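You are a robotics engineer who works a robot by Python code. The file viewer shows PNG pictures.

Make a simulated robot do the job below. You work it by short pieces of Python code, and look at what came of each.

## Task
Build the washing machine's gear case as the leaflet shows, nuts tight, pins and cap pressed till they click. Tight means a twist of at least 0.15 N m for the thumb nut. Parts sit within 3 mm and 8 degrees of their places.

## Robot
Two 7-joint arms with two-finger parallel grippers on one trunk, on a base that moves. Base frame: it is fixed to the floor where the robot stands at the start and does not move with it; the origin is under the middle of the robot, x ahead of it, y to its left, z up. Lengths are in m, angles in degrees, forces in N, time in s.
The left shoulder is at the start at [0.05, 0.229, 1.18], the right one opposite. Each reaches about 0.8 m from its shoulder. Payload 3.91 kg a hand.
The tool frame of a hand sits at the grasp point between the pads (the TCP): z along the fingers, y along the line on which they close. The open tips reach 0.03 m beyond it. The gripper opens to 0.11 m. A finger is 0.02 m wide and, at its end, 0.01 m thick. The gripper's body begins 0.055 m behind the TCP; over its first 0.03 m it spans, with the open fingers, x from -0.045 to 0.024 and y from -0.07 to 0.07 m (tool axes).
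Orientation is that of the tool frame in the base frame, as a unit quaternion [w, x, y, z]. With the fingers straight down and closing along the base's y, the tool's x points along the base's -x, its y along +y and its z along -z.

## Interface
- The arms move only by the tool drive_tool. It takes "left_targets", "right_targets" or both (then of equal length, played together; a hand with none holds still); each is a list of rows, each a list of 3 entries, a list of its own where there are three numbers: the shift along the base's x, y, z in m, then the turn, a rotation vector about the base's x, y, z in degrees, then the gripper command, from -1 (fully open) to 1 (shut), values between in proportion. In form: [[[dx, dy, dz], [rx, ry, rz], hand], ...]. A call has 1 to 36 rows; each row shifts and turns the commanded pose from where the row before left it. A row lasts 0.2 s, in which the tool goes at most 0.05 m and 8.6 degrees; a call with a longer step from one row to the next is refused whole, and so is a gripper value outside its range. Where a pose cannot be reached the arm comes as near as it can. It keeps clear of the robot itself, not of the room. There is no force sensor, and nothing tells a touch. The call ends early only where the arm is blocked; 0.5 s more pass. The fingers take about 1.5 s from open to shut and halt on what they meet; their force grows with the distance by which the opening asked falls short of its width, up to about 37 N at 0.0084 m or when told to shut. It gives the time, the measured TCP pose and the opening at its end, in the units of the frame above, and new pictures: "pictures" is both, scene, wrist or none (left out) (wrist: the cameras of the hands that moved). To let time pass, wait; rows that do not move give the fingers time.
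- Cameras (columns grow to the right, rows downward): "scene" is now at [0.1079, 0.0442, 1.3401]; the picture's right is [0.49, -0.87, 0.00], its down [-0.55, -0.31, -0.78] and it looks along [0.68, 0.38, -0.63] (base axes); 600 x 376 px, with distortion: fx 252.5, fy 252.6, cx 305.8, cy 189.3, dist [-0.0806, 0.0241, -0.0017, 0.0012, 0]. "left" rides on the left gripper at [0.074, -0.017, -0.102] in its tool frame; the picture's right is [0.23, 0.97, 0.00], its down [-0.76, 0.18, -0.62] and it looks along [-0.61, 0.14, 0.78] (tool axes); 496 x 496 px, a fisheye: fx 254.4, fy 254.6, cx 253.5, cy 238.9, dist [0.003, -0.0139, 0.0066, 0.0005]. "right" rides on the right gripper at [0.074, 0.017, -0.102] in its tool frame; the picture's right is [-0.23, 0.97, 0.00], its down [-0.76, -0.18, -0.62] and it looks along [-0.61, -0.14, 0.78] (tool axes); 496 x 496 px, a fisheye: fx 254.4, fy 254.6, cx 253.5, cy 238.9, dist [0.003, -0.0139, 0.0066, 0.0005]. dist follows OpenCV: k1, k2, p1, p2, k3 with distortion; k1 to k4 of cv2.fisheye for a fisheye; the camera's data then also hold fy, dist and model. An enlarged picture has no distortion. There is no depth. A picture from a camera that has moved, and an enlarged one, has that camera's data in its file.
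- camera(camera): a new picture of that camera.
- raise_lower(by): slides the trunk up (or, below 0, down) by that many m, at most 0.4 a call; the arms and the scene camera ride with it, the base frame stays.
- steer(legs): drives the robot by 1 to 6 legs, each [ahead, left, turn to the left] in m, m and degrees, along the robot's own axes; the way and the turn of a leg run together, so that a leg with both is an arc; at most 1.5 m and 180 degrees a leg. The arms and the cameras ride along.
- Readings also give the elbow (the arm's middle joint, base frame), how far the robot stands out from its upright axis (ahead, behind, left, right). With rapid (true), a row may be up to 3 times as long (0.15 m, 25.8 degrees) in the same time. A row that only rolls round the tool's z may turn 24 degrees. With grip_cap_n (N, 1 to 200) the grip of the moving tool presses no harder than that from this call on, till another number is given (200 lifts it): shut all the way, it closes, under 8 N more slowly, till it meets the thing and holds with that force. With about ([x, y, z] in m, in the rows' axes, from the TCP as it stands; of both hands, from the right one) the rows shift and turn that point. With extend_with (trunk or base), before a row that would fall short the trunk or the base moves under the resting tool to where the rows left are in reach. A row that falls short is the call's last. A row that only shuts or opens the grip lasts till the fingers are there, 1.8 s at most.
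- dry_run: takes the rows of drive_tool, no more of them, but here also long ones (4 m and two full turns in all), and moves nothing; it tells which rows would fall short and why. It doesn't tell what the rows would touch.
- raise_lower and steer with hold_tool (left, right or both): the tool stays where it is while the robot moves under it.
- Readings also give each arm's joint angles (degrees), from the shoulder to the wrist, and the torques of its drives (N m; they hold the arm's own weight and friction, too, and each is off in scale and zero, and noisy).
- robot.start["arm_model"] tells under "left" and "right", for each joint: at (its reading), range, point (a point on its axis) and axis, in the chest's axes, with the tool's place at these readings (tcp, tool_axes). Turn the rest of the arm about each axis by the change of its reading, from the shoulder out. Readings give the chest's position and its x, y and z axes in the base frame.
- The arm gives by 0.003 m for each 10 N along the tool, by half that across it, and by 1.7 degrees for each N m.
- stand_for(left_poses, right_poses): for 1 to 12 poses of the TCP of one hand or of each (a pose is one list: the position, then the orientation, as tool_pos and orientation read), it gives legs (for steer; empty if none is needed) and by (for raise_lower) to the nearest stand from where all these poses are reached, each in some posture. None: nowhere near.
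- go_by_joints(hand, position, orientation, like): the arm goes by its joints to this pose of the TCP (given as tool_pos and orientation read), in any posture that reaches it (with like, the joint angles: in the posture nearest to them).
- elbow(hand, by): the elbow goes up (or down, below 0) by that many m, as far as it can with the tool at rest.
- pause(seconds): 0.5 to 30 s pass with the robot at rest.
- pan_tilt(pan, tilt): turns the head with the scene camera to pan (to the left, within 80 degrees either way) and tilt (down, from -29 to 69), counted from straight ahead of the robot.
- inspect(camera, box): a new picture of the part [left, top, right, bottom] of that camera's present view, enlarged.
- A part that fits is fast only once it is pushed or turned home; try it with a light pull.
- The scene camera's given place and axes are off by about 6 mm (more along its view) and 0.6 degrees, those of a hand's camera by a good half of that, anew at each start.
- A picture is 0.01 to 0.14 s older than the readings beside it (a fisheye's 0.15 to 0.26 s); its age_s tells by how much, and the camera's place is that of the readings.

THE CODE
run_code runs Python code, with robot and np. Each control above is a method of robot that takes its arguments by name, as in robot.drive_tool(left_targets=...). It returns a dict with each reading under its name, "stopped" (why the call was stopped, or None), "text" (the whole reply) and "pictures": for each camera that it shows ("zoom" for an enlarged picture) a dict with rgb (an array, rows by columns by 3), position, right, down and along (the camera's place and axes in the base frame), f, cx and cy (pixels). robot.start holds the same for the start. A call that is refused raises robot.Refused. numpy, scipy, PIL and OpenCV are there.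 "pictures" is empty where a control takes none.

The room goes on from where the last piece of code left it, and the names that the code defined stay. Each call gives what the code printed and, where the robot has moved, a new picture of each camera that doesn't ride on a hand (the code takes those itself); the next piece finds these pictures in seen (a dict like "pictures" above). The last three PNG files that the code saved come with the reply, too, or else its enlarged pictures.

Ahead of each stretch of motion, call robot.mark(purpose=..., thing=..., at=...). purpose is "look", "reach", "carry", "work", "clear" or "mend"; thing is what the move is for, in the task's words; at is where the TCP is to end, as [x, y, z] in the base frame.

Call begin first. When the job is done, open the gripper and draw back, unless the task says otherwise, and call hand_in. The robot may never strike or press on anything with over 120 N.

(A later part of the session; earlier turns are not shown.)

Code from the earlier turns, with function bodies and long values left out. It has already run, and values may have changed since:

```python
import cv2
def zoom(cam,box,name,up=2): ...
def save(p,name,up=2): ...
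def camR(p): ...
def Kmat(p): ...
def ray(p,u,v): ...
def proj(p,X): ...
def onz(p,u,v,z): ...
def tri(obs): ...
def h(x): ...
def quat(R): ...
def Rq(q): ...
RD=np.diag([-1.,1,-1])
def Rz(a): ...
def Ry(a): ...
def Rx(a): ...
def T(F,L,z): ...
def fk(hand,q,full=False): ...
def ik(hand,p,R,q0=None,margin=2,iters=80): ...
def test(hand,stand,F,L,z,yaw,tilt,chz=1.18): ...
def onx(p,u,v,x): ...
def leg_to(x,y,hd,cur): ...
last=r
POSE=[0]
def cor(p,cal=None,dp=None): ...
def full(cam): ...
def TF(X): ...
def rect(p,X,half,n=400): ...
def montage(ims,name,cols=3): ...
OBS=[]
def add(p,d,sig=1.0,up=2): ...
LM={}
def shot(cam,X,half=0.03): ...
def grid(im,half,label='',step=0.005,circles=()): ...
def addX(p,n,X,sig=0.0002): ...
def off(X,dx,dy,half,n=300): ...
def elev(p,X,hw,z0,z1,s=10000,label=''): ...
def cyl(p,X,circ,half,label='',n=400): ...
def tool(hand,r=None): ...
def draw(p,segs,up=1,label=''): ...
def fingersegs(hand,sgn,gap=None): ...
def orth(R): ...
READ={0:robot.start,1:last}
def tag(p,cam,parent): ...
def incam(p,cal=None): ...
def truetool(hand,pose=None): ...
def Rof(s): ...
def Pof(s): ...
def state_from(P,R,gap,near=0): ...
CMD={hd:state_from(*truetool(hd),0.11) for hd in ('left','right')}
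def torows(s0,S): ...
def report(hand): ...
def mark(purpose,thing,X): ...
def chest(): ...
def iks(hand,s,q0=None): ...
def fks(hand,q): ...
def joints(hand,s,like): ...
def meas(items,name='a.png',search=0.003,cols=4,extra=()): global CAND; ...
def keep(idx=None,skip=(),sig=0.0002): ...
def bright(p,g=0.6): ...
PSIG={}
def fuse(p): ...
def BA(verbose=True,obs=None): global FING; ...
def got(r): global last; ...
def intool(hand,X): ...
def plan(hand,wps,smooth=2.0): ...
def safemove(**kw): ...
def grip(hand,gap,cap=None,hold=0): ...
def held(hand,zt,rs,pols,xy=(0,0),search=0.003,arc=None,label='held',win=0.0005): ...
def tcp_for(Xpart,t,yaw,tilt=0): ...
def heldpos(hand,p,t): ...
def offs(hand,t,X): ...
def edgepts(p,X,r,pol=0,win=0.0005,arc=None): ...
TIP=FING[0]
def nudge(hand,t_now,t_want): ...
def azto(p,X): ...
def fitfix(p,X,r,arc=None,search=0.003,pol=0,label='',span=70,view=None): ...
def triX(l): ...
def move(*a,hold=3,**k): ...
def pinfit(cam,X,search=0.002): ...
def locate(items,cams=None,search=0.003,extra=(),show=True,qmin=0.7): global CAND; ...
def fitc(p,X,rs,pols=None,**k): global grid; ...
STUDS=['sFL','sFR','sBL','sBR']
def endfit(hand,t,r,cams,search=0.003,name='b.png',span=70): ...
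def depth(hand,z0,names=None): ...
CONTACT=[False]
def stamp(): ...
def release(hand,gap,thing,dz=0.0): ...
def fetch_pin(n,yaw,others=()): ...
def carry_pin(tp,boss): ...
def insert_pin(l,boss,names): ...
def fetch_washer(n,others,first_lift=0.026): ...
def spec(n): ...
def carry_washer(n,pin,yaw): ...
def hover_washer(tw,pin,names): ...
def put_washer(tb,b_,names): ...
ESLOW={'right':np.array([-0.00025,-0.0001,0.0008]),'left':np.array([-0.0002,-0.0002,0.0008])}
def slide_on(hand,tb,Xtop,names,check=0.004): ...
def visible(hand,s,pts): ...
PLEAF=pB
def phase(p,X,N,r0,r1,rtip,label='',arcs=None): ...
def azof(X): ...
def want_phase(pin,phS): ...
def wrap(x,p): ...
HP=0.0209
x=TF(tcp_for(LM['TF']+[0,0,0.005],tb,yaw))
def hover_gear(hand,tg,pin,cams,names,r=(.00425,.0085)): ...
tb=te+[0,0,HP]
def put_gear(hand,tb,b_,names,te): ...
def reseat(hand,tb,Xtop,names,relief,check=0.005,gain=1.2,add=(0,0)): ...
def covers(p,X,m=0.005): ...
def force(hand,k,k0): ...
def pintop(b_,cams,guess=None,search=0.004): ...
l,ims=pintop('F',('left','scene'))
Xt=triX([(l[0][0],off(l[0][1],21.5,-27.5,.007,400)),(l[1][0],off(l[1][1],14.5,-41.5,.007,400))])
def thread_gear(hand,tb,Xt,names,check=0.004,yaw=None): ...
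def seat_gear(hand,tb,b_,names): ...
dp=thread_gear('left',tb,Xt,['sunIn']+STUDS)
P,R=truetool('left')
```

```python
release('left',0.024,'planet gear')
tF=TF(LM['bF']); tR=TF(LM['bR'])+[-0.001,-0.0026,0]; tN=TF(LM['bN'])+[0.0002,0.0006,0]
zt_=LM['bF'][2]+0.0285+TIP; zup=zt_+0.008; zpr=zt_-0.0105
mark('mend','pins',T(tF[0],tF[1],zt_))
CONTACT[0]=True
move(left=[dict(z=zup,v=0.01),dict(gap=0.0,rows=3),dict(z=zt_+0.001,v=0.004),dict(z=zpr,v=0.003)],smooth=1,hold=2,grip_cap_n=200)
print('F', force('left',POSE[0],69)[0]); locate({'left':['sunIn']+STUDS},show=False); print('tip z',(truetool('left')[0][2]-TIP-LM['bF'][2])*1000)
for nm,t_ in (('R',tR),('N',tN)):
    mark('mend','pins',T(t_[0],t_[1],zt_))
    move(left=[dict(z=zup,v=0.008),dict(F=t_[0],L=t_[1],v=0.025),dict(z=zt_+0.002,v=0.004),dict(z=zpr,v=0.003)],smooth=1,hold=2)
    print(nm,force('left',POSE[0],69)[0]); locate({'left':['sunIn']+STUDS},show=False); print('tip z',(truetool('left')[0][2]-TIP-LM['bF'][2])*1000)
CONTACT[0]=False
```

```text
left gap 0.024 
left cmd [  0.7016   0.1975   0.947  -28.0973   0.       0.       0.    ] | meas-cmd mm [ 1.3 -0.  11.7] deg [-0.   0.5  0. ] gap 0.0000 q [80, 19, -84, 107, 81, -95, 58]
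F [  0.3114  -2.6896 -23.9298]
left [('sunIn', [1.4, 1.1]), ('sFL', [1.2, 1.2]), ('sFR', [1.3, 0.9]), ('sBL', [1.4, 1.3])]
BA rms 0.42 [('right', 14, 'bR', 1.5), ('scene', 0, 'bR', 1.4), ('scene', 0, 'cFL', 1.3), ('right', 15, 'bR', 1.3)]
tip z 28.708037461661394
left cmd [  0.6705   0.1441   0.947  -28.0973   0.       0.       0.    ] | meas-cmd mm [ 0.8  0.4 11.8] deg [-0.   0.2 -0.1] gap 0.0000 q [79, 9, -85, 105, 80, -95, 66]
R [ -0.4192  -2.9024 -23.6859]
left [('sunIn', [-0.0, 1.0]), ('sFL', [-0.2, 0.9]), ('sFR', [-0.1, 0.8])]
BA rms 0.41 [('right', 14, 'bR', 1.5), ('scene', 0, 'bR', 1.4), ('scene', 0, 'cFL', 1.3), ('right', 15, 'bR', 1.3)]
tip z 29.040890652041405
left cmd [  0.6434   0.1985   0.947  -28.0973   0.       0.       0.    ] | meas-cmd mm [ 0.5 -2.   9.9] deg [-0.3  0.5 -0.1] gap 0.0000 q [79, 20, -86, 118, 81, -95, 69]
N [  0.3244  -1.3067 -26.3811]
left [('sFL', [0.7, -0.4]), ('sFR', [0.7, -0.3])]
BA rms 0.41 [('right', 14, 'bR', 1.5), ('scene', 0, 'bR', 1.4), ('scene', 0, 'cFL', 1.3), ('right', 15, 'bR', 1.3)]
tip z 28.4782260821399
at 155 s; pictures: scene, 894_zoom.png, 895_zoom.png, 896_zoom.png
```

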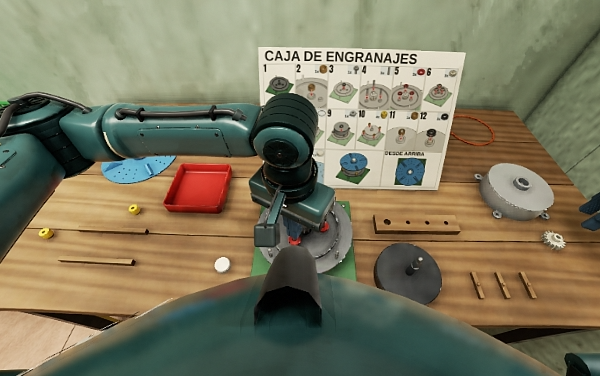

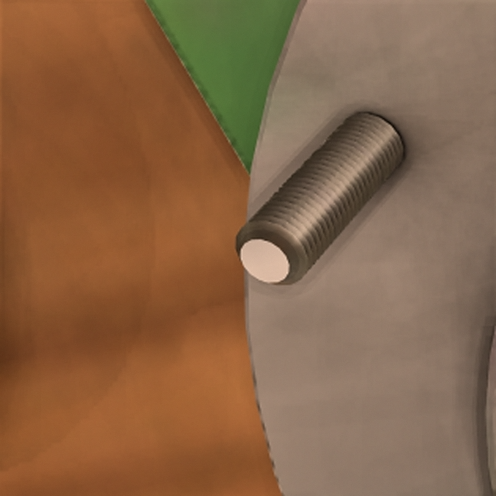

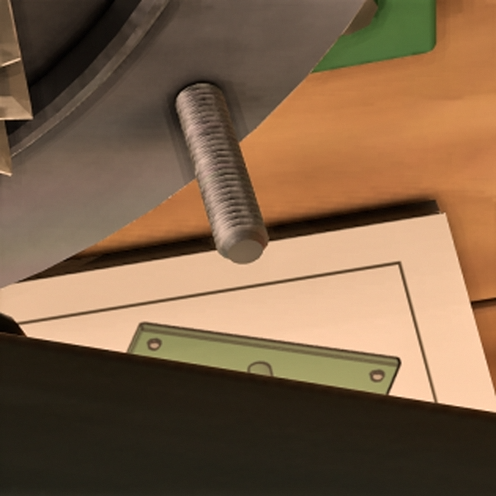

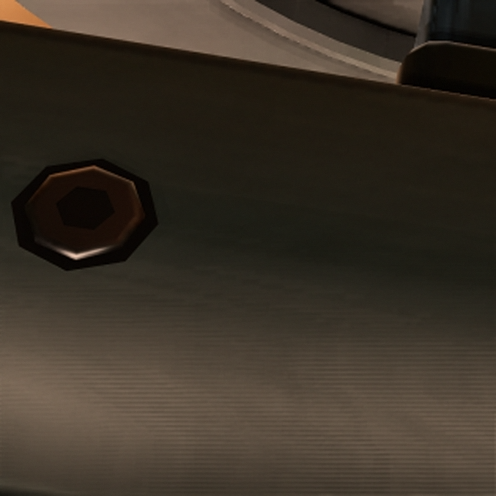

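```python
g2=TF(LM['gearR']); zg=LM['gearL'][2]+0.0005-0.0075+TIP
mark('reach','planet gear',T(g2[0],g2[1],zg))
safemove(left=[dict(z=0.985,v=0.015),dict(F=0.69,L=0.39,z=0.985,yaw=-15,gap=0.03)],
         right=[dict(F=g2[0],L=g2[1],z=zg+0.02,v=0.02),dict(z=zg,v=0.008)])
meas({'right':['gearR']},name='c.png'); keep(sig=.00015); PSIG[('right',POSE[0])]=0.001
locate({'left':['sunIn']+STUDS,'scene':['sunIn']+STUDS},show=False)
tg=intool('right',LM['gearR']); print(tg*1000,TF(LM['gearR']))
XS=LM['sunIn']-[0,0,0.010]; phS,o1=phase(shot('scene',XS,0.024),XS,12,.0123,.0145,.0175,'sun')
XG=LM['gearR']-[0,0,0.0085]; phG,o2=phase(shot('right',XG,0.028),XG,15,.016,.0185,.021,'planet')
montage([o1,o2,bright(shot('scene',LM['cen']+[0,0,.015],0.065),0.8)['rgb']],'b.png')
def pintop(b_,cams,guess=None):
    X0=LM['b'+b_]+[0,0,0.0286] if guess is None else guess; l=[];ims=[]
    for cam in cams:
        p=shot(cam,X0,0.012); l.append((p,X0)); ims.append(grid(rect(bright(p,0.8),X0,0.008,400),0.008,b_+' '+cam,step=0.001))
    return l,ims
lR,ims=pintop('R',('left','scene')); lN,ims2=pintop('N',('left','scene')); montage(ims+ims2,'a.png',4)
```

```text
13 rows: every row is in reach
left cmd [  0.69    0.39    0.985 -15.      0.      0.      0.03 ] | meas-cmd mm [-0.1 -0.7  0.8] deg [ 0.1  0.1 -0. ] gap 0.0298 q [79, 56, -78, 125, 87, -96, 53]
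right cmd [ 0.6674 -0.3557  0.8829 60.      0.      0.      0.03  ] | meas-cmd mm [-0.4 -1.4  0. ] deg [ 0.2  0.2 -0.3] gap 0.0302 q [79, 92, -99, 96, 88, -70, -56]
0 gearR right [ 0.2  -0.14]
left [('sunIn', [0.7, 2.5]), ('sFL', [1.0, 2.3]), ('sBR', [0.4, 2.5])]
scene [('sunIn', [0.1, -0.0]), ('sFL', [0.1, 0.0]), ('sFR', [0.1, 0.0]), ('sBR', [0.1, -0.0])]
BA rms 0.41 [('right', 14, 'bR', 1.5), ('scene', 0, 'bR', 1.4), ('right', 15, 'bR', 1.3), ('scene', 0, 'cFL', 1.3)]
[-0.3749 -0.2912 20.8375] [ 0.6674 -0.3558  0.8617]
at 157 s; pictures: scene, c.png, b.png, a.png
```

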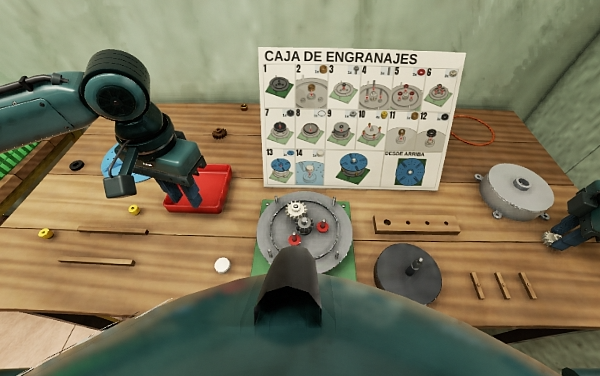

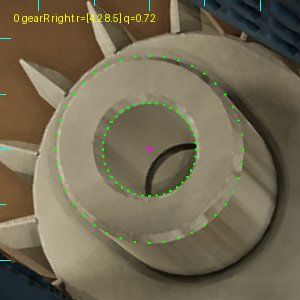

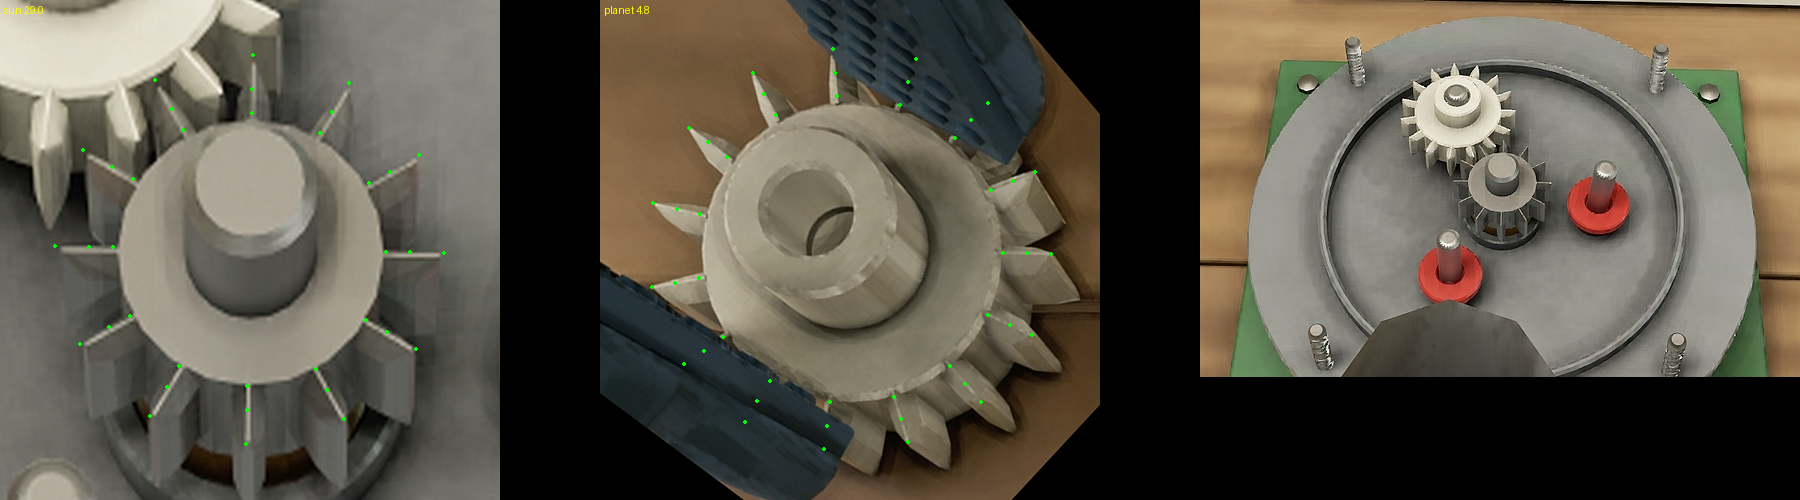

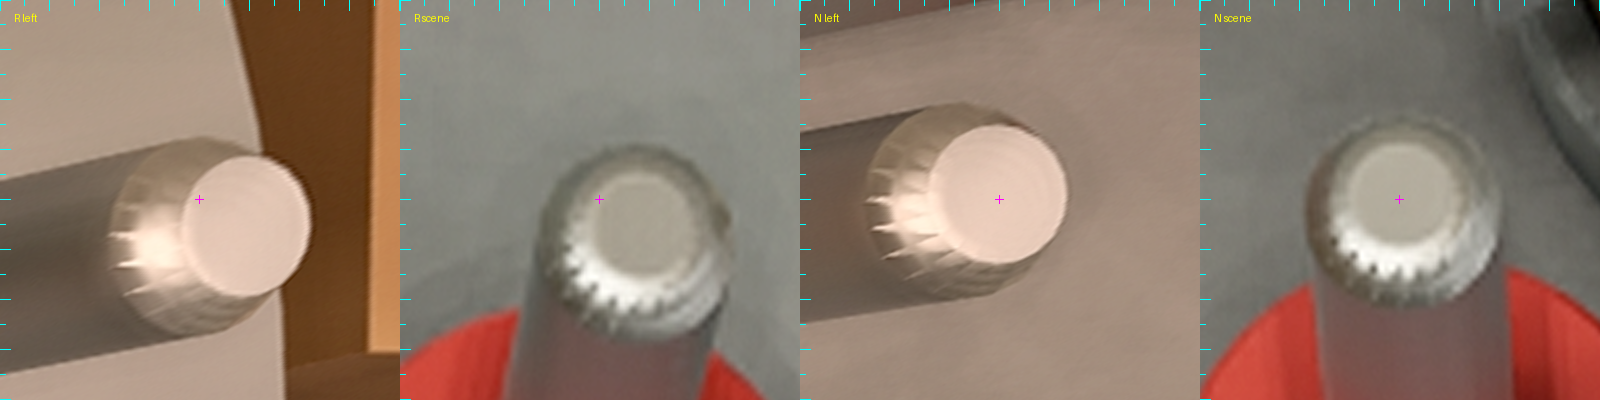

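```python
LM['TR']=triX([(lR[0][0],off(lR[0][1],46.5,26.5,.008,400)),(lR[1][0],off(lR[1][1],41.5,25.5,.008,400))])
LM['TN']=triX([(lN[0][0],off(lN[0][1],-1.5,-5.5,.008,400)),(lN[1][0],off(lN[1][1],-.5,-5.5,.008,400))])
for b_ in 'RN': print((TF(LM['T'+b_])-TF(LM['b'+b_]))*1000)
grip('right',0,cap=30,hold=0)
yaw=CMD['right'][3]+24+wrap(want_phase('bR',phS)-phG,24); print(yaw)
tb=np.array([tg[0],0,tg[2]+HP]); x=TF(tcp_for(LM['TR']+[0,0,0.005],tb,yaw))
mark('carry','planet gear',T(x[0],x[1],0.947))
safemove(right=[dict(dz=0.03,v=0.02),dict(F=0.665,L=-0.24,z=0.995),dict(F=x[0],L=x[1],z=0.995,yaw=yaw),dict(z=x[2],v=0.007)])
locate({'left':['sunIn']+STUDS},show=False)
l,ph=hover_gear('right',tg,'bR',('right','left'),['sunIn']+STUDS)
```

```text
tri [0.6704 0.1451 0.9287] resid mm [0. 0.]
tri [0.6435 0.198  0.9286] resid mm [0. 0.]
[-1.1125 -1.6517 28.743 ]
[ 0.2308  0.0226 28.5713]
right gap 0.0159 
84.06235194819344
23 rows: every row is in reach
right cmd [ 0.6704  0.1448  0.9754 84.0624  0.      0.      0.    ] | meas-cmd mm [ 0.6 -1.2 -1. ] deg [-0.3  0.1  0.1] gap 0.0159 q [91, 25, -94, 117, 90, -86, 9]
left [('sFL', [1.2, 2.3]), ('sBR', [0.6, 2.6])]
BA rms 0.41 [('right', 14, 'bR', 1.5), ('scene', 0, 'bR', 1.4), ('right', 15, 'bR', 1.3), ('scene', 0, 'cFL', 1.3)]
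right [('sFL', [-0.4, 0.7]), ('sFR', [-0.1, 0.7]), ('sBR', [-0.0, 0.9])]
scene [('sunIn', [0.0, 0.0]), ('sFL', [0.0, 0.0]), ('sFR', [0.0, 0.0])]
BA rms 0.41 [('right', 14, 'bR', 1.5), ('scene', 0, 'bR', 1.4), ('right', 15, 'bR', 1.3), ('scene', 0, 'cFL', 1.3)]
right [0.01 0.46 0.  ] [4.6971 8.0034] [0.68]
left [0.01 0.75 0.  ] [4.0676 8.5805] [0.66]
phase 5.0 want 4.809987796821872
at 163 s; pictures: scene, a.png
```

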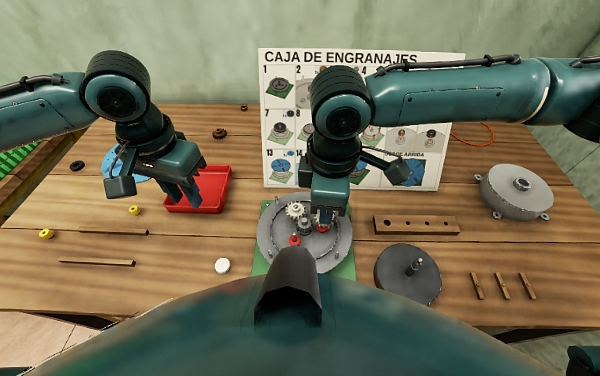

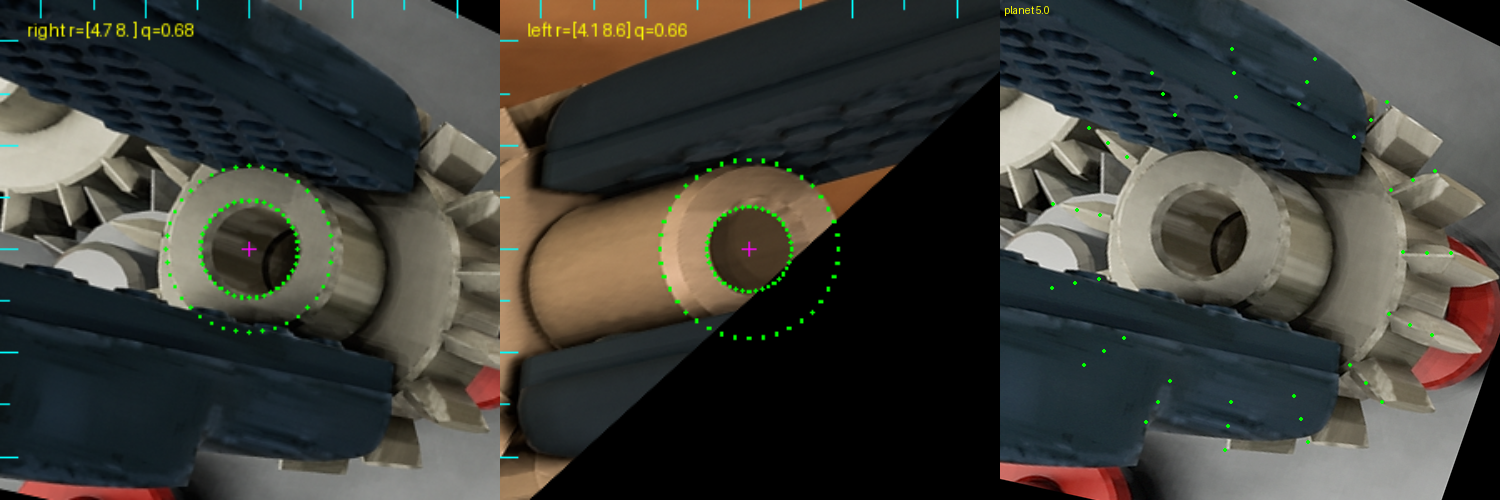

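```python
tb=np.array([tg[0]-0.0003,0,tg[2]+0.0002+HP])
dp=thread_gear('right',tb,LM['TR'],STUDS)
if dp>0.003: seat_gear('right',tb,'R',STUDS)
P,R=truetool('right'); montage([bright(shot(c_,P+R@tb+[0,0,.008],0.032))['rgb'] for c_ in ('right','left','scene')],'b.png')
```

```text
target - part (F,L,z) mm [-0.27  0.91 -4.49] | true-cmd [ 0.27 -1.23 -0.31] tilt [0.02 0.06]
right cmd [ 0.6704  0.1451  0.9661 84.0624  0.      0.      0.    ] | meas-cmd mm [ 0.1 -0.3  6. ] deg [-0.2  0.5 -0.2] gap 0.0159 q [91, 25, -95, 117, 88, -85, 9]
right [('sFL', [-0.7, 2.4]), ('sFR', [-0.7, 1.3]), ('sBR', [0.2, 1.2])]
BA rms 0.41 [('right', 14, 'bR', 1.5), ('scene', 0, 'bR', 1.4), ('right', 15, 'bR', 1.3), ('scene', 0, 'cFL', 1.3)]
true-cmd [ 0.11 -1.4   4.12] depth mm 0.38
target - part (F,L,z) mm [-0.37  0.51  0.37] | true-cmd [ 0.11 -1.4   4.12] tilt [ 0.37 -0.28]
at 165 s; pictures: scene, b.png
```

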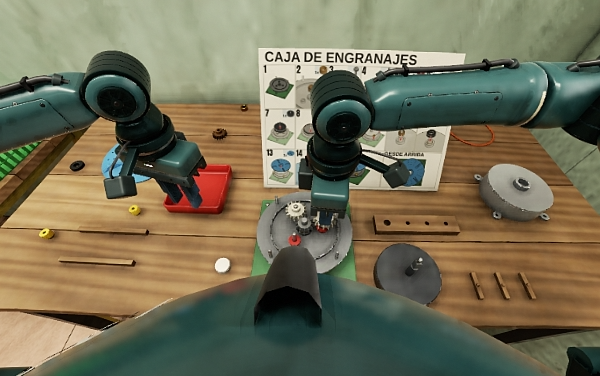

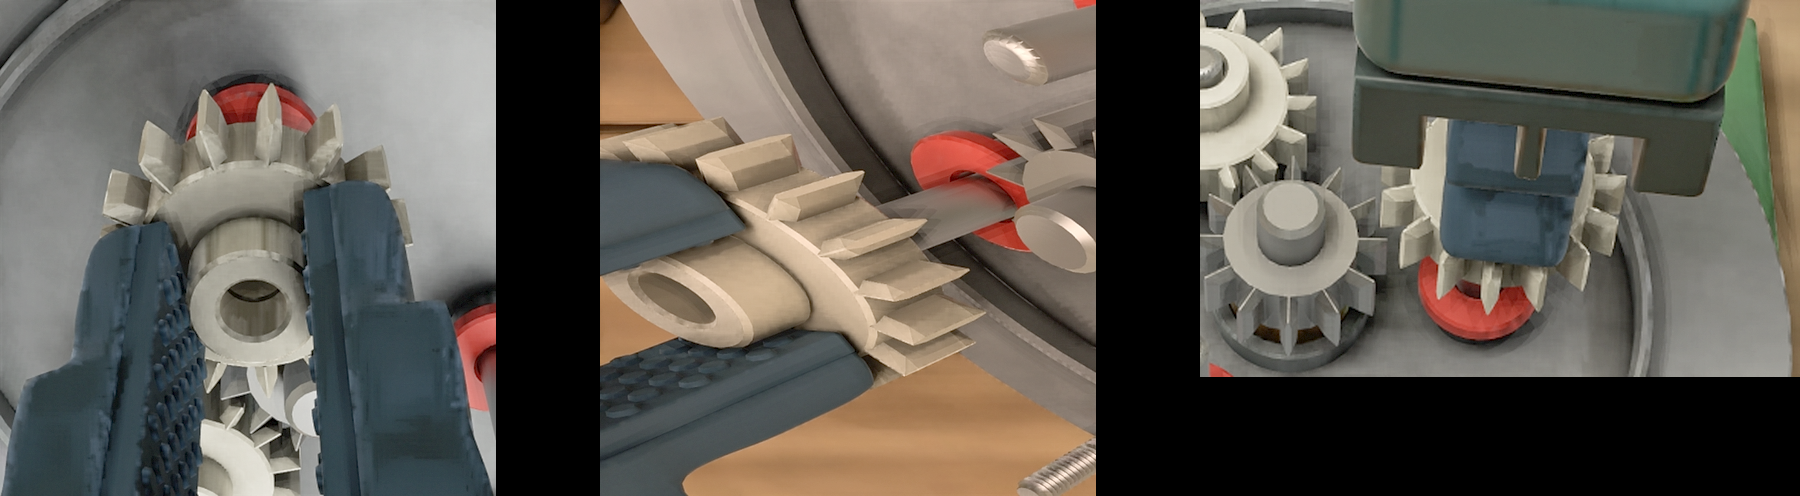

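```python
def aim(hand,tb,Xt,names,tol=0.00022,tries=3,h0=0.0012,gain=1.0):
    """hover h0 above Xt and correct until the lateral offset is under tol"""
    for i in range(tries+1):
        d=offs(hand,tb,Xt)
        if (np.hypot(d[0],d[1])<tol and -d[2]<h0+0.0015 and d[2]<0) or i==tries: return d
        e=TF(truetool(hand)[0])-CMD[hand][:3]; zt0=truetool(hand)[0][2]+d[2]
        wps=[]
        if e[2]>0.002: wps=[dict(z=zt0+h0+0.001,v=0.004),dict(dF=gain*d[0],dL=gain*d[1],rows=1)]
        else: wps=[dict(dF=gain*d[0],dL=gain*d[1],dz=min(0,d[2]+h0),v=0.004,rows=1)]
        move(**{hand:wps},smooth=1 if len(wps)>1 or d[2]<-0.004 else 0,quiet=True)
        locate({hand:names},show=False,search=0.002)
def sink(hand,tb,Xt,names,check=0.004):
    d=offs(hand,tb,Xt); zt0=truetool(hand)[0][2]+d[2]; CONTACT[0]=True
    move(**{hand:[dict(z=zt0-0.0005-check,v=0.002)]},smooth=1,quiet=True)
    dp=depth(hand,zt0,names); CONTACT[0]=False; offs(hand,tb,Xt); return dp
mark('mend','planet gear',T(x[0],x[1],0.947))
d=aim('right',tb,LM['TR'],STUDS)
t1,ov1,p1=held('right',tb[2]-HP-0.0005,[.0047,.008],[0,0],search=0.0015,xy=tb[:2],win=0.0003); print(tb*1000)
# the pin's shank from the left camera
locate({'left':['sunIn']+STUDS},show=False); Xm=(LM['TR']+LM['bR'])/2; p=shot('left',Xm,0.02)
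f_=lambda k:LM['bR']+(LM['TR']-LM['bR'])*k
montage([cv2.resize(ov1,(600,600)),cyl(bright(p),Xm,[(f_(k)[2],.004,f_(k)) for k in (0.16,0.35,0.55)],0.028,n=600)],'a.png')
```

```text
target - part (F,L,z) mm [-0.37  0.51  0.37] | true-cmd [ 0.11 -1.4   4.12] tilt [ 0.37 -0.28]
right [('sFL', [-0.1, 0.3]), ('sFR', [0.1, 0.4]), ('sBR', [0.1, 0.6])]
BA rms 0.41 [('right', 14, 'bR', 1.5), ('scene', 0, 'bR', 1.4), ('right', 15, 'bR', 1.3), ('scene', 0, 'cFL', 1.3)]
target - part (F,L,z) mm [ 0.47 -0.4  -2.61] | true-cmd [-0.11 -0.77  0.42] tilt [0.02 0.03]
right [('sFL', [0.2, 0.0]), ('sFR', [0.5, 0.1]), ('sBR', [0.5, 0.4])]
BA rms 0.41 [('right', 14, 'bR', 1.5), ('scene', 0, 'bR', 1.4), ('right', 15, 'bR', 1.3), ('scene', 0, 'cFL', 1.3)]
target - part (F,L,z) mm [ 0.39 -0.36 -1.04] | true-cmd [-0.48 -0.41  0.26] tilt [0.01 0.06]
right [('sFL', [-0.5, 0.4]), ('sFR', [-0.2, 0.6]), ('sBR', [-0.3, 0.8])]
BA rms 0.41 [('right', 14, 'bR', 1.5), ('scene', 0, 'bR', 1.4), ('scene', 0, 'cFL', 1.3), ('right', 15, 'bR', 1.3)]
target - part (F,L,z) mm [-0.6   0.63 -1.  ] | true-cmd [ 0.11 -1.03  0.22] tilt [-0.01  0.05]
held in tool [-0.59  0.03 20.54] r [4.72 7.91]
[-0.6749  0.     41.9375]
left [('sFL', [1.2, 2.2]), ('sBR', [0.6, 2.5])]
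BA rms 0.41 [('right', 14, 'bR', 1.5), ('scene', 0, 'bR', 1.4), ('right', 15, 'bR', 1.3), ('scene', 0, 'cFL', 1.3)]
at 168 s; pictures: scene, a.png
```

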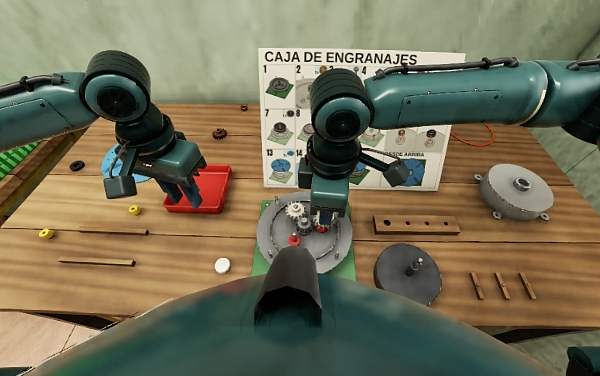

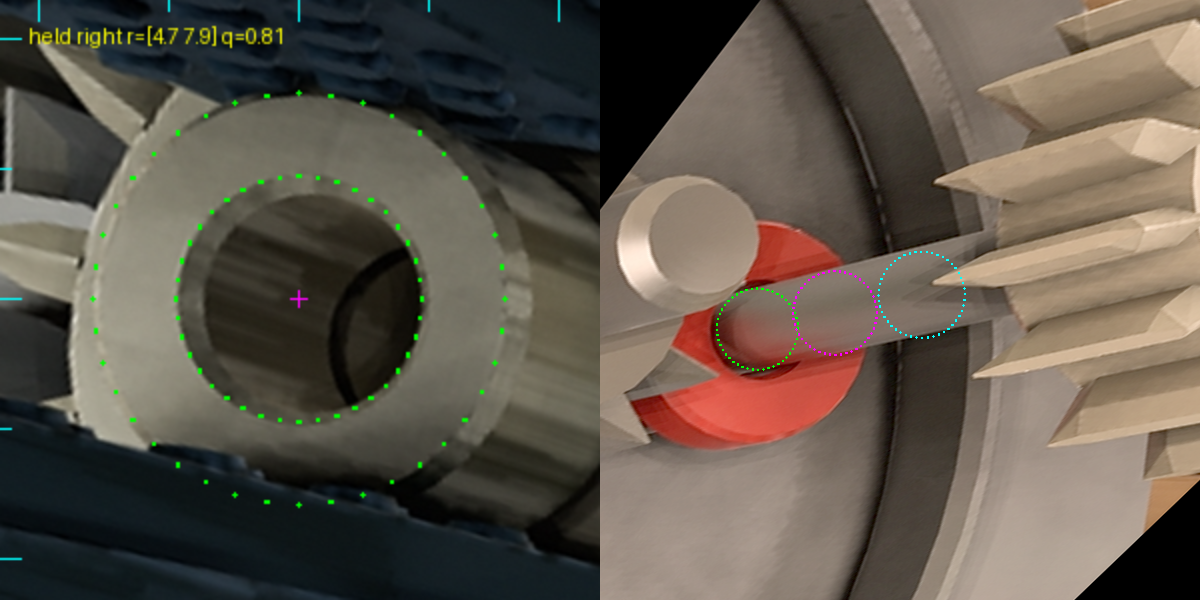

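```python
def twist_in(hand,tb,Xt,names,d=None,press=0.003,amp=10,n=1):
    d0=offs(hand,tb,Xt); zt0=truetool(hand)[0][2]+d0[2]; d=d0 if d is None else d; CONTACT[0]=True
    wps=[dict(dF=d[0],dL=d[1],rows=1),dict(z=zt0-0.001,v=0.0015),dict(z=zt0-press*0.7,dyaw=amp,rows=2)]
    for i in range(n): wps+=[dict(z=zt0-press,dyaw=-2*amp,rows=3),dict(dyaw=2*amp if i<n-1 else amp,z=zt0-press-0.001,rows=3 if i<n-1 else 2)]
    move(**{hand:wps},smooth=0.5,quiet=True)
    dp=depth(hand,zt0,names); CONTACT[0]=False; offs(hand,tb,Xt); return dp
dp=twist_in('right',tb,LM['TR'],STUDS,d=np.array([-0.0007,0.0007]))
if dp>0.0028:
    mark('carry','planet gear',T(x[0],x[1],0.947)); seat_gear('right',tb,'R',STUDS)
P,R=truetool('right'); montage([bright(shot(c_,P+R@tb+[0,0,.008],0.032))['rgb'] for c_ in ('right','left','scene')],'b.png')
```

```text
target - part (F,L,z) mm [-0.61  0.62 -1.  ] | true-cmd [ 0.12 -1.02  0.21] tilt [-0.01  0.04]
right [('sFL', [-0.2, -1.3]), ('sFR', [-0.3, -0.7]), ('sBR', [-1.0, -0.9])]
BA rms 0.41 [('right', 14, 'bR', 1.5), ('scene', 0, 'bR', 1.4), ('right', 15, 'bR', 1.3), ('scene', 0, 'cFL', 1.3)]
true-cmd [ 0.95 -0.65 -0.44] depth mm 4.44
target - part (F,L,z) mm [-0.82 -0.57  4.44] | true-cmd [ 0.95 -0.65 -0.44] tilt [ 0.17 -0.05]
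target - part (F,L,z) mm [  0.24   1.17 -19.21] | true-cmd [ 0.95 -0.65 -0.44] tilt [ 0.17 -0.05]
right cmd [ 0.6704  0.1467  0.9474 84.0624  0.      0.      0.    ] | meas-cmd mm [ 0.4 -0.7 -0.7] deg [-0.3  0.2 -0.1] gap 0.0159 q [89, 24, -97, 116, 86, -84, 9]
right [('sFR', [-0.5, -0.2]), ('sBR', [-0.9, -0.4])]
BA rms 0.41 [('right', 14, 'bR', 1.5), ('scene', 0, 'bR', 1.4), ('right', 15, 'bR', 1.3), ('scene', 0, 'cFL', 1.3)]
target - part (F,L,z) mm [ 0.38 -0.06 -1.28] | true-cmd [ 0.48 -0.6   0.33] tilt [ 0.2  -0.16]
at 173 s; pictures: scene, b.png
```

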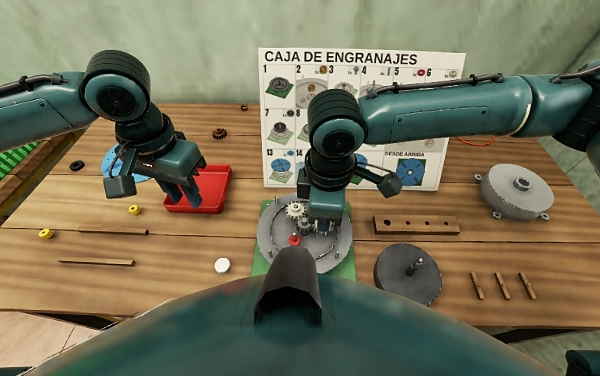

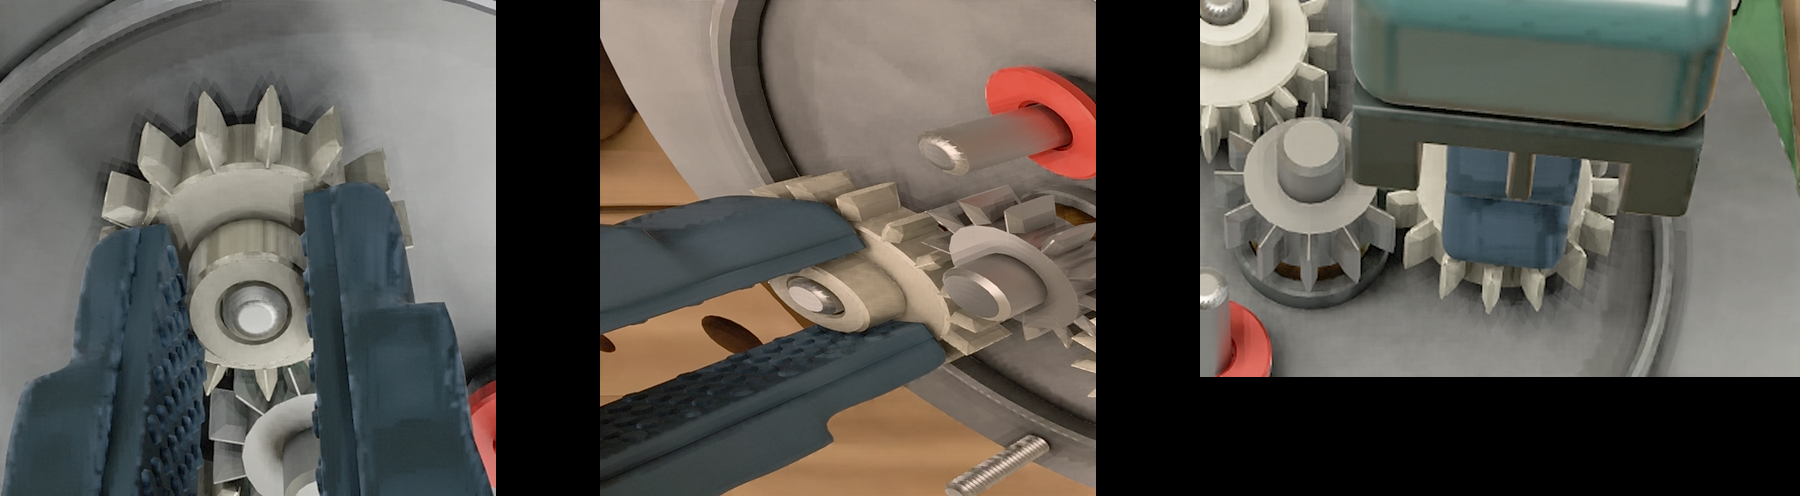

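```python
release('right',0.024,'planet gear',dz=-0.001)
for u,v in ((209,270),(360,132),(156,301),(421,65),(166,343)): print(TF(onz(cor(PLEAF),u,v,0.843)))
def leafdist(S):
    S=np.atleast_2d(S); a=np.array([0.811,0.845]); b=np.array([0.966,1.106]); ab=b-a
    p=S[:,[0,2]]; t=np.clip((p-a)@ab/(ab@ab),0,1); d2=np.linalg.norm(p-(a+t[:,None]*ab),axis=1)
    dl=np.maximum(0,np.maximum(S[:,1]-0.279,-0.146-S[:,1])); d=np.hypot(d2,dl)-0.004
    # gussets, as thin triangles under the board
    for Lg in (0.22,-0.09):
        ins=np.maximum(0,np.maximum(S[:,0]-0.985,S[:,2]-np.interp(S[:,0],[0.81,0.93,0.985],[0.845,1.04,0.845])))
        ins=np.hypot(ins*0.3+np.maximum(0,S[:,0]-0.985)*0.7,np.maximum(0,0.81-S[:,0])); d=np.minimum(d,np.hypot(ins,np.maximum(0,np.abs(S[:,1]-Lg)-0.008)))
    return d
HANDPTS=np.array([[x,y,z] for x in(-.045,.024) for y in(-.06,.06) for z in(-.055,-.085,-.11)]+[[x,y,z] for x in(.06,.11) for y in(-.04,.04) for z in(-.09,-.135)])
def clearance(hand,stand,q):
    sF,sL,hd,cz=stand; p,R,P,A=fk(hand,q,True); W=lambda X:np.atleast_2d(X)@Rz(hd).T+[sF,sL,cz]
    sh,elb,wr=W(P[1])[0],W(P[3])[0],W(P[5])[0]; tcp=W(p)[0]; t=np.linspace(0,1,15)[:,None]
    hp=W(p+HANDPTS@R.T)
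    return dict(upper=leafdist(sh+(elb-sh)*t).min()-0.055,fore=leafdist(elb+(wr-elb)*t).min()-0.042,wrist=leafdist(wr+(tcp-wr)*t*0.45).min()-0.05,hand=leafdist(hp).min(),table=min(hp[:,2].min()-0.84,elb[2]-0.84-0.06,wr[2]-0.89),wall=1.17-max(hp[:,0].max(),wr[0]+0.05)),elb,wr
gB=TF(LM['gearB']); res=[]
for hd in (-45,-60,-75):
  for sL in (0.42,0.5,0.58):
    for cz in (1.10,1.18):
      for az in (-50,-65,-80):
        for tilt in (40,50,58):
            s=np.array([0,0,0,az+180,-tilt,0]); R=Rz(s[3])@Ry(tilt)@RD
            tcp=gB+[0,0,-0.006]-R@np.array([-0.008,0,0.027])
            p=Rz(-hd)@(tcp-[0.32,sL,cz]); q,e=ik('left',p,Rz(-hd)@R,[80,60,-80,30,80,-40,-170 if az<-60 else -150])
            q2,e2=ik('left',p,Rz(-hd)@R,[80,60,-80,30,80,-40,165])
            if e2<e-1e-4: q,e=q2,e2
            if e<0.0005:
                c,elb,wr=clearance('left',(0.32,sL,hd,cz),q); res.append((round(min(c.values()),3),hd,sL,cz,az,tilt,q.round(0).tolist(),{k:round(float(v),3) for k,v in c.items()}))
for r_ in sorted(res,key=lambda r:-r[0])[:25]: print(r_)
```

```text
right gap 0.0237 
[0.9862 0.185  0.843 ]
[ 0.9863 -0.0607  0.843 ]
[1.0017 0.2786 0.843 ]
[ 0.9935 -0.1421  0.843 ]
[0.9549 0.3174 0.843 ]
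(np.float64(0.023), -75, 0.42, 1.1, -80, 40, [65.0, 91.0, -80.0, 71.0, 121.0, -42.0, 140.0], {'upper': 0.178, 'fore': 0.034, 'wrist': 0.034, 'hand': 0.023, 'table': 0.054, 'wall': 0.047})
(np.float64(0.023), -75, 0.42, 1.18, -80, 40, [52.0, 85.0, -79.0, 64.0, 135.0, -33.0, 127.0], {'upper': 0.168, 'fore': 0.024, 'wrist': 0.034, 'hand': 0.023, 'table': 0.054, 'wall': 0.047})
(np.float64(0.023), -75, 0.5, 1.1, -80, 40, [67.0, 77.0, -74.0, 59.0, 111.0, -46.0, 146.0], {'upper': 0.182, 'fore': 0.039, 'wrist': 0.034, 'hand': 0.023, 'table': 0.054, 'wall': 0.047})
(np.float64(0.022), -45, 0.42, 1.1, -80, 40, [78.0, 32.0, -74.0, 31.0, 104.0, -56.0, 133.0], {'upper': 0.152, 'fore': 0.024, 'wrist': 0.034, 'hand': 0.022, 'table': 0.054, 'wall': 0.047})
(np.float64(0.022), -60, 0.42, 1.1, -80, 40, [71.0, 65.0, -75.0, 58.0, 106.0, -50.0, 144.0], {'upper': 0.176, 'fore': 0.037, 'wrist': 0.034, 'hand': 0.022, 'table': 0.054, 'wall': 0.047})
(np.float64(0.022), -60, 0.42, 1.18, -80, 40, [62.0, 60.0, -73.0, 51.0, 112.0, -43.0, 135.0], {'upper': 0.171, 'fore': 0.028, 'wrist': 0.034, 'hand': 0.022, 'table': 0.054, 'wall': 0.047})
(np.float64(0.022), -60, 0.5, 1.1, -80, 40, [75.0, 48.0, -73.0, 39.0, 103.0, -53.0, 142.0], {'upper': 0.169, 'fore': 0.034, 'wrist': 0.034, 'hand': 0.022, 'table': 0.054, 'wall': 0.047})
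(np.float64(0.022), -75, 0.5, 1.18, -80, 40, [55.0, 72.0, -72.0, 52.0, 119.0, -38.0, 136.0], {'upper': 0.175, 'fore': 0.03, 'wrist': 0.034, 'hand': 0.022, 'table': 0.054, 'wall': 0.047})
(np.float64(0.022), -75, 0.58, 1.1, -80, 40, [72.0, 60.0, -71.0, 39.0, 105.0, -51.0, 143.0], {'upper': 0.174, 'fore': 0.037, 'wrist': 0.034, 'hand': 0.022, 'table': 0.054, 'wall': 0.047})
(np.float64(0.022), -75, 0.58, 1.18, -80, 40, [64.0, 52.0, -67.0, 25.0, 112.0, -46.0, 131.0], {'upper': 0.164, 'fore': 0.023, 'wrist': 0.034, 'hand': 0.022, 'table': 0.054, 'wall': 0.047})
(np.float64(0.021), -60, 0.5, 1.18, -80, 40, [68.0, 41.0, -70.0, 26.0, 109.0, -48.0, 129.0], {'upper': 0.161, 'fore': 0.021, 'wrist': 0.034, 'hand': 0.022, 'table': 0.054, 'wall': 0.047})
(np.float64(0.017), -45, 0.42, 1.1, -80, 50, [73.0, 39.0, -70.0, 40.0, 111.0, -47.0, 129.0], {'upper': 0.18, 'fore': 0.053, 'wrist': 0.028, 'hand': 0.017, 'table': 0.039, 'wall': 0.049})
(np.float64(0.017), -45, 0.42, 1.18, -80, 50, [82.0, 26.0, -144.0, 24.0, 23.0, 41.0, -87.0], {'upper': 0.16, 'fore': 0.03, 'wrist': 0.028, 'hand': 0.017, 'table': 0.039, 'wall': 0.049})
(np.float64(0.017), -60, 0.42, 1.1, -80, 50, [64.0, 69.0, -71.0, 63.0, 117.0, -39.0, 135.0], {'upper': 0.2, 'fore': 0.06, 'wrist': 0.028, 'hand': 0.017, 'table': 0.039, 'wall': 0.049})
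(np.float64(0.017), -60, 0.42, 1.18, -80, 50, [93.0, 56.0, -144.0, 54.0, 22.0, 28.0, -97.0], {'upper': 0.165, 'fore': 0.037, 'wrist': 0.028, 'hand': 0.017, 'table': 0.039, 'wall': 0.049})
(np.float64(0.017), -60, 0.5, 1.1, -80, 50, [69.0, 54.0, -69.0, 48.0, 110.0, -42.0, 137.0], {'upper': 0.198, 'fore': 0.06, 'wrist': 0.028, 'hand': 0.017, 'table': 0.039, 'wall': 0.049})
(np.float64(0.017), -60, 0.5, 1.18, -80, 50, [61.0, 46.0, -64.0, 35.0, 117.0, -39.0, 122.0], {'upper': 0.185, 'fore': 0.051, 'wrist': 0.028, 'hand': 0.017, 'table': 0.039, 'wall': 0.049})
(np.float64(0.017), -75, 0.42, 1.18, -80, 50, [41.0, 87.0, -76.0, 66.0, -13.0, 26.0, -82.0], {'upper': 0.178, 'fore': 0.045, 'wrist': 0.028, 'hand': 0.017, 'table': 0.039, 'wall': 0.049})
(np.float64(0.017), -75, 0.5, 1.1, -80, 50, [59.0, 82.0, -73.0, 64.0, 126.0, -33.0, 135.0], {'upper': 0.206, 'fore': 0.061, 'wrist': 0.028, 'hand': 0.017, 'table': 0.039, 'wall': 0.049})
(np.float64(0.017), -75, 0.5, 1.18, -80, 50, [95.0, 70.0, -145.0, 55.0, 20.0, 26.0, -95.0], {'upper': 0.169, 'fore': 0.041, 'wrist': 0.028, 'hand': 0.017, 'table': 0.039, 'wall': 0.049})
(np.float64(0.017), -75, 0.58, 1.1, -80, 50, [64.0, 66.0, -68.0, 47.0, 114.0, -39.0, 138.0], {'upper': 0.204, 'fore': 0.062, 'wrist': 0.028, 'hand': 0.017, 'table': 0.039, 'wall': 0.049})
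(np.float64(0.017), -75, 0.58, 1.18, -80, 50, [55.0, 58.0, -61.0, 35.0, 122.0, -36.0, 123.0], {'upper': 0.19, 'fore': 0.053, 'wrist': 0.028, 'hand': 0.017, 'table': 0.039, 'wall': 0.049})
(np.float64(0.014), -75, 0.42, 1.1, -80, 50, [-39.0, 122.0, -32.0, 73.0, 61.0, 39.0, -119.0], {'upper': 0.135, 'fore': 0.014, 'wrist': 0.028, 'hand': 0.017, 'table': 0.039, 'wall': 0.049})
(np.float64(0.013), -45, 0.42, 1.1, -80, 58, [96.0, 35.0, -144.0, 44.0, 29.0, 35.0, -96.0], {'upper': 0.18, 'fore': 0.058, 'wrist': 0.025, 'hand': 0.013, 'table': 0.027, 'wall': 0.051})
(np.float64(0.013), -45, 0.42, 1.18, -80, 58, [81.0, 28.0, -145.0, 27.0, 40.0, 41.0, -102.0], {'upper': 0.165, 'fore': 0.048, 'wrist': 0.025, 'hand': 0.013, 'table': 0.027, 'wall': 0.051})
at 174 s; pictures: scene
```

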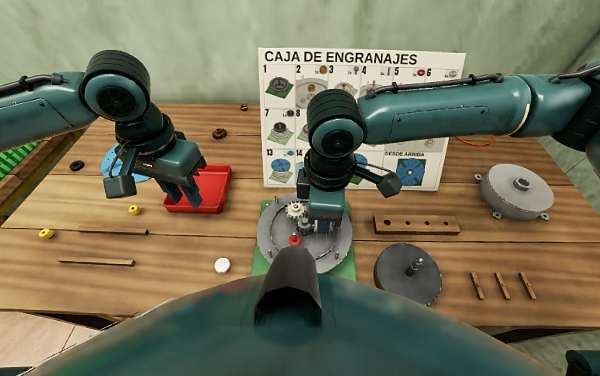

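```python
def sim(hand,stand,s,q0):
    sF,sL,hd,cz=stand; R=Rz(s[3])@Ry(-s[4])@Rx(s[5])@RD; p=Rz(-hd)@(np.array(s[:3])-[sF,sL,cz]); return ik(hand,p,Rz(-hd)@R,q0)
def simpath(hand,keys,q0,n=12,show=True):
    q=np.array(q0,float); worst=0; cmin={}
    for (st0,s0),(st1,s1) in zip(keys[:-1],keys[1:]):
        for t in np.linspace(0,1,n)[1:]:
            st=np.array(st0)+(np.array(st1)-st0)*t; s=np.array(s0)+(np.array(s1)-s0)*t; q,e=sim(hand,st,s,q); worst=max(worst,e)
            c,_,_=clearance(hand,st,q)
            for k in c: cmin[k]=min(cmin.get(k,9),c[k])
        if show: print(np.round(st1,2),np.round(s1,3),q.round(0),'err %.4f'%worst,{k:round(float(v),3) for k,v in cmin.items()}); worst=0; cmin={}
    return q
S0_=[0.322,0.182,0.4,1.18]; S1_=[0.32,0.44,-60,1.10]
tN=TF(LM['bN'])
def tilted(X,yaw,tilt,t=(-0.0075,0,0.0262)):
    R=Rz(yaw)@Ry(-tilt)@RD; return list(np.array(X)-R@np.array(t))+[yaw,tilt,0]
for yawN in (95,70,45,20):
    print('yawN',yawN)
    keys=[(S0_,CMD['left'][:6]),(S1_,[0.90,0.50,1.0,60,-25,0]),(S1_,[1.04,0.36,0.96,95,-45,0]),(S1_,tilted(gB+[0,0,0.05],95,-45)),(S1_,tilted(gB+[0,0,-.006],95,-45)),(S1_,[1.04,0.36,0.96,95,-45,0]),(S1_,[0.88,0.42,1.0,85,-45,0]),(S0_,[0.70,0.36,1.0,yawN,-45,0]),(S0_,tilted(tN+[0,0,0.06],yawN,-45)),(S0_,tilted(tN+[0,0,0.02],yawN,-45))]
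    if yawN==95: simpath('left',keys,last['left_joint angles'])
    else:
        q=simpath('left',keys[:7],last['left_joint angles'],show=False); simpath('left',keys[6:],q)
```

```text
yawN 95
[  0.32   0.44 -60.     1.1 ] [  0.9   0.5   1.   60.  -25.    0. ] [ 84. 119. -74. 104. 120. -92. 108.] err 0.0000 {'upper': 0.341, 'fore': 0.176, 'wrist': 0.16, 'hand': 0.128, 'table': 0.191, 'wall': 0.174}
[  0.32   0.44 -60.     1.1 ] [  1.04   0.36   0.96  95.   -45.     0.  ] [ 84.  98. -86.  82. 125. -56. 128.] err 0.0000 {'upper': 0.337, 'fore': 0.178, 'wrist': 0.127, 'hand': 0.069, 'table': 0.127, 'wall': 0.072}
[  0.32   0.44 -60.     1.1 ] [  1.068   0.157   0.935  95.    -45.      0.   ] [ 84.  64. -86.  55. 119. -51. 135.] err 0.0001 {'upper': 0.19, 'fore': 0.037, 'wrist': 0.044, 'hand': 0.041, 'table': 0.102, 'wall': 0.044}
[  0.32   0.44 -60.     1.1 ] [  1.068   0.157   0.879  95.    -45.      0.   ] [ 76.  62. -85.  52. 123. -46. 129.] err 0.0001 {'upper': 0.18, 'fore': 0.038, 'wrist': 0.036, 'hand': 0.024, 'table': 0.046, 'wall': 0.044}
[  0.32   0.44 -60.     1.1 ] [  1.04   0.36   0.96  95.   -45.     0.  ] [ 80.  98. -83.  82. 126. -56. 127.] err 0.0000 {'upper': 0.201, 'fore': 0.063, 'wrist': 0.039, 'hand': 0.028, 'table': 0.053, 'wall': 0.047}
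[  0.32   0.44 -60.     1.1 ] [  0.88   0.42   1.    85.   -45.     0.  ] [ 83. 125. -80. 117. 129. -60. 129.] err 0.0000 {'upper': 0.339, 'fore': 0.18, 'wrist': 0.125, 'hand': 0.068, 'table': 0.131, 'wall': 0.086}
[0.32 0.18 0.4  1.18] [  0.7    0.36   1.    95.   -45.     0.  ] [ 76.  73. -83. 122. 115. -53. 131.] err 0.0000 {'upper': 0.345, 'fore': 0.24, 'wrist': 0.166, 'hand': 0.135, 'table': 0.167, 'wall': 0.239}
[0.32 0.18 0.4  1.18] [  0.642   0.211   0.984  95.    -45.      0.   ] [ 44.  43. -54. 134.  73. -67. 170.] err 0.0002 {'upper': 0.404, 'fore': 0.188, 'wrist': 0.144, 'hand': 0.122, 'table': 0.116, 'wall': 0.417}
[0.32 0.18 0.4  1.18] [  0.642   0.211   0.944  95.    -45.      0.   ] [ 39.  44. -57. 132.  69. -63. 166.] err 0.0001 {'upper': 0.404, 'fore': 0.184, 'wrist': 0.141, 'hand': 0.12, 'table': 0.103, 'wall': 0.47}
yawN 70
[0.32 0.18 0.4  1.18] [  0.7    0.36   1.    70.   -45.     0.  ] [ 79.  64. -84. 109. 127. -71. 106.] err 0.0000 {'upper': 0.345, 'fore': 0.234, 'wrist': 0.163, 'hand': 0.134, 'table': 0.167, 'wall': 0.235}
[0.32 0.18 0.4  1.18] [  0.648   0.21    0.984  70.    -45.      0.   ] [ 80.  46. -90. 121. 111. -52. 133.] err 0.0000 {'upper': 0.388, 'fore': 0.137, 'wrist': 0.11, 'hand': 0.097, 'table': 0.151, 'wall': 0.379}
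[0.32 0.18 0.4  1.18] [  0.648   0.21    0.944  70.    -45.      0.   ] [ 75.  45. -93. 118. 107. -49. 130.] err 0.0000 {'upper': 0.387, 'fore': 0.132, 'wrist': 0.105, 'hand': 0.092, 'table': 0.111, 'wall': 0.426}
yawN 45
[0.32 0.18 0.4  1.18] [  0.7    0.36   1.    45.   -45.     0.  ] [ 81.  54. -86.  98. 129. -89.  88.] err 0.0000 {'upper': 0.345, 'fore': 0.193, 'wrist': 0.154, 'hand': 0.123, 'table': 0.167, 'wall': 0.231}
[0.32 0.18 0.4  1.18] [  0.653   0.207   0.984  45.    -45.      0.   ] [ 80.  36. -89. 106. 123. -71. 107.] err 0.0000 {'upper': 0.347, 'fore': 0.085, 'wrist': 0.073, 'hand': 0.069, 'table': 0.151, 'wall': 0.329}
[0.32 0.18 0.4  1.18] [  0.653   0.207   0.944  45.    -45.      0.   ] [ 76.  35. -91. 104. 120. -68. 104.] err 0.0000 {'upper': 0.345, 'fore': 0.078, 'wrist': 0.066, 'hand': 0.059, 'table': 0.111, 'wall': 0.373}
yawN 20
[0.32 0.18 0.4  1.18] [  0.7    0.36   1.    20.   -45.     0.  ] [  82.   43.  -87.   90.  126. -104.   72.] err 0.0000 {'upper': 0.345, 'fore': 0.139, 'wrist': 0.126, 'hand': 0.102, 'table': 0.167, 'wall': 0.227}
[0.32 0.18 0.4  1.18] [  0.656   0.203   0.984  20.    -45.      0.   ] [ 80.  24. -88.  94. 126. -89.  88.] err 0.0000 {'upper': 0.287, 'fore': 0.047, 'wrist': 0.039, 'hand': 0.06, 'table': 0.151, 'wall': 0.298}
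[0.32 0.18 0.4  1.18] [  0.656   0.203   0.944  20.    -45.      0.   ] [ 77.  23. -91.  92. 122. -87.  85.] err 0.0000 {'upper': 0.284, 'fore': 0.036, 'wrist': 0.028, 'hand': 0.06, 'table': 0.111, 'wall': 0.338}
at 174 s; pictures: none, as the robot has not moved
```

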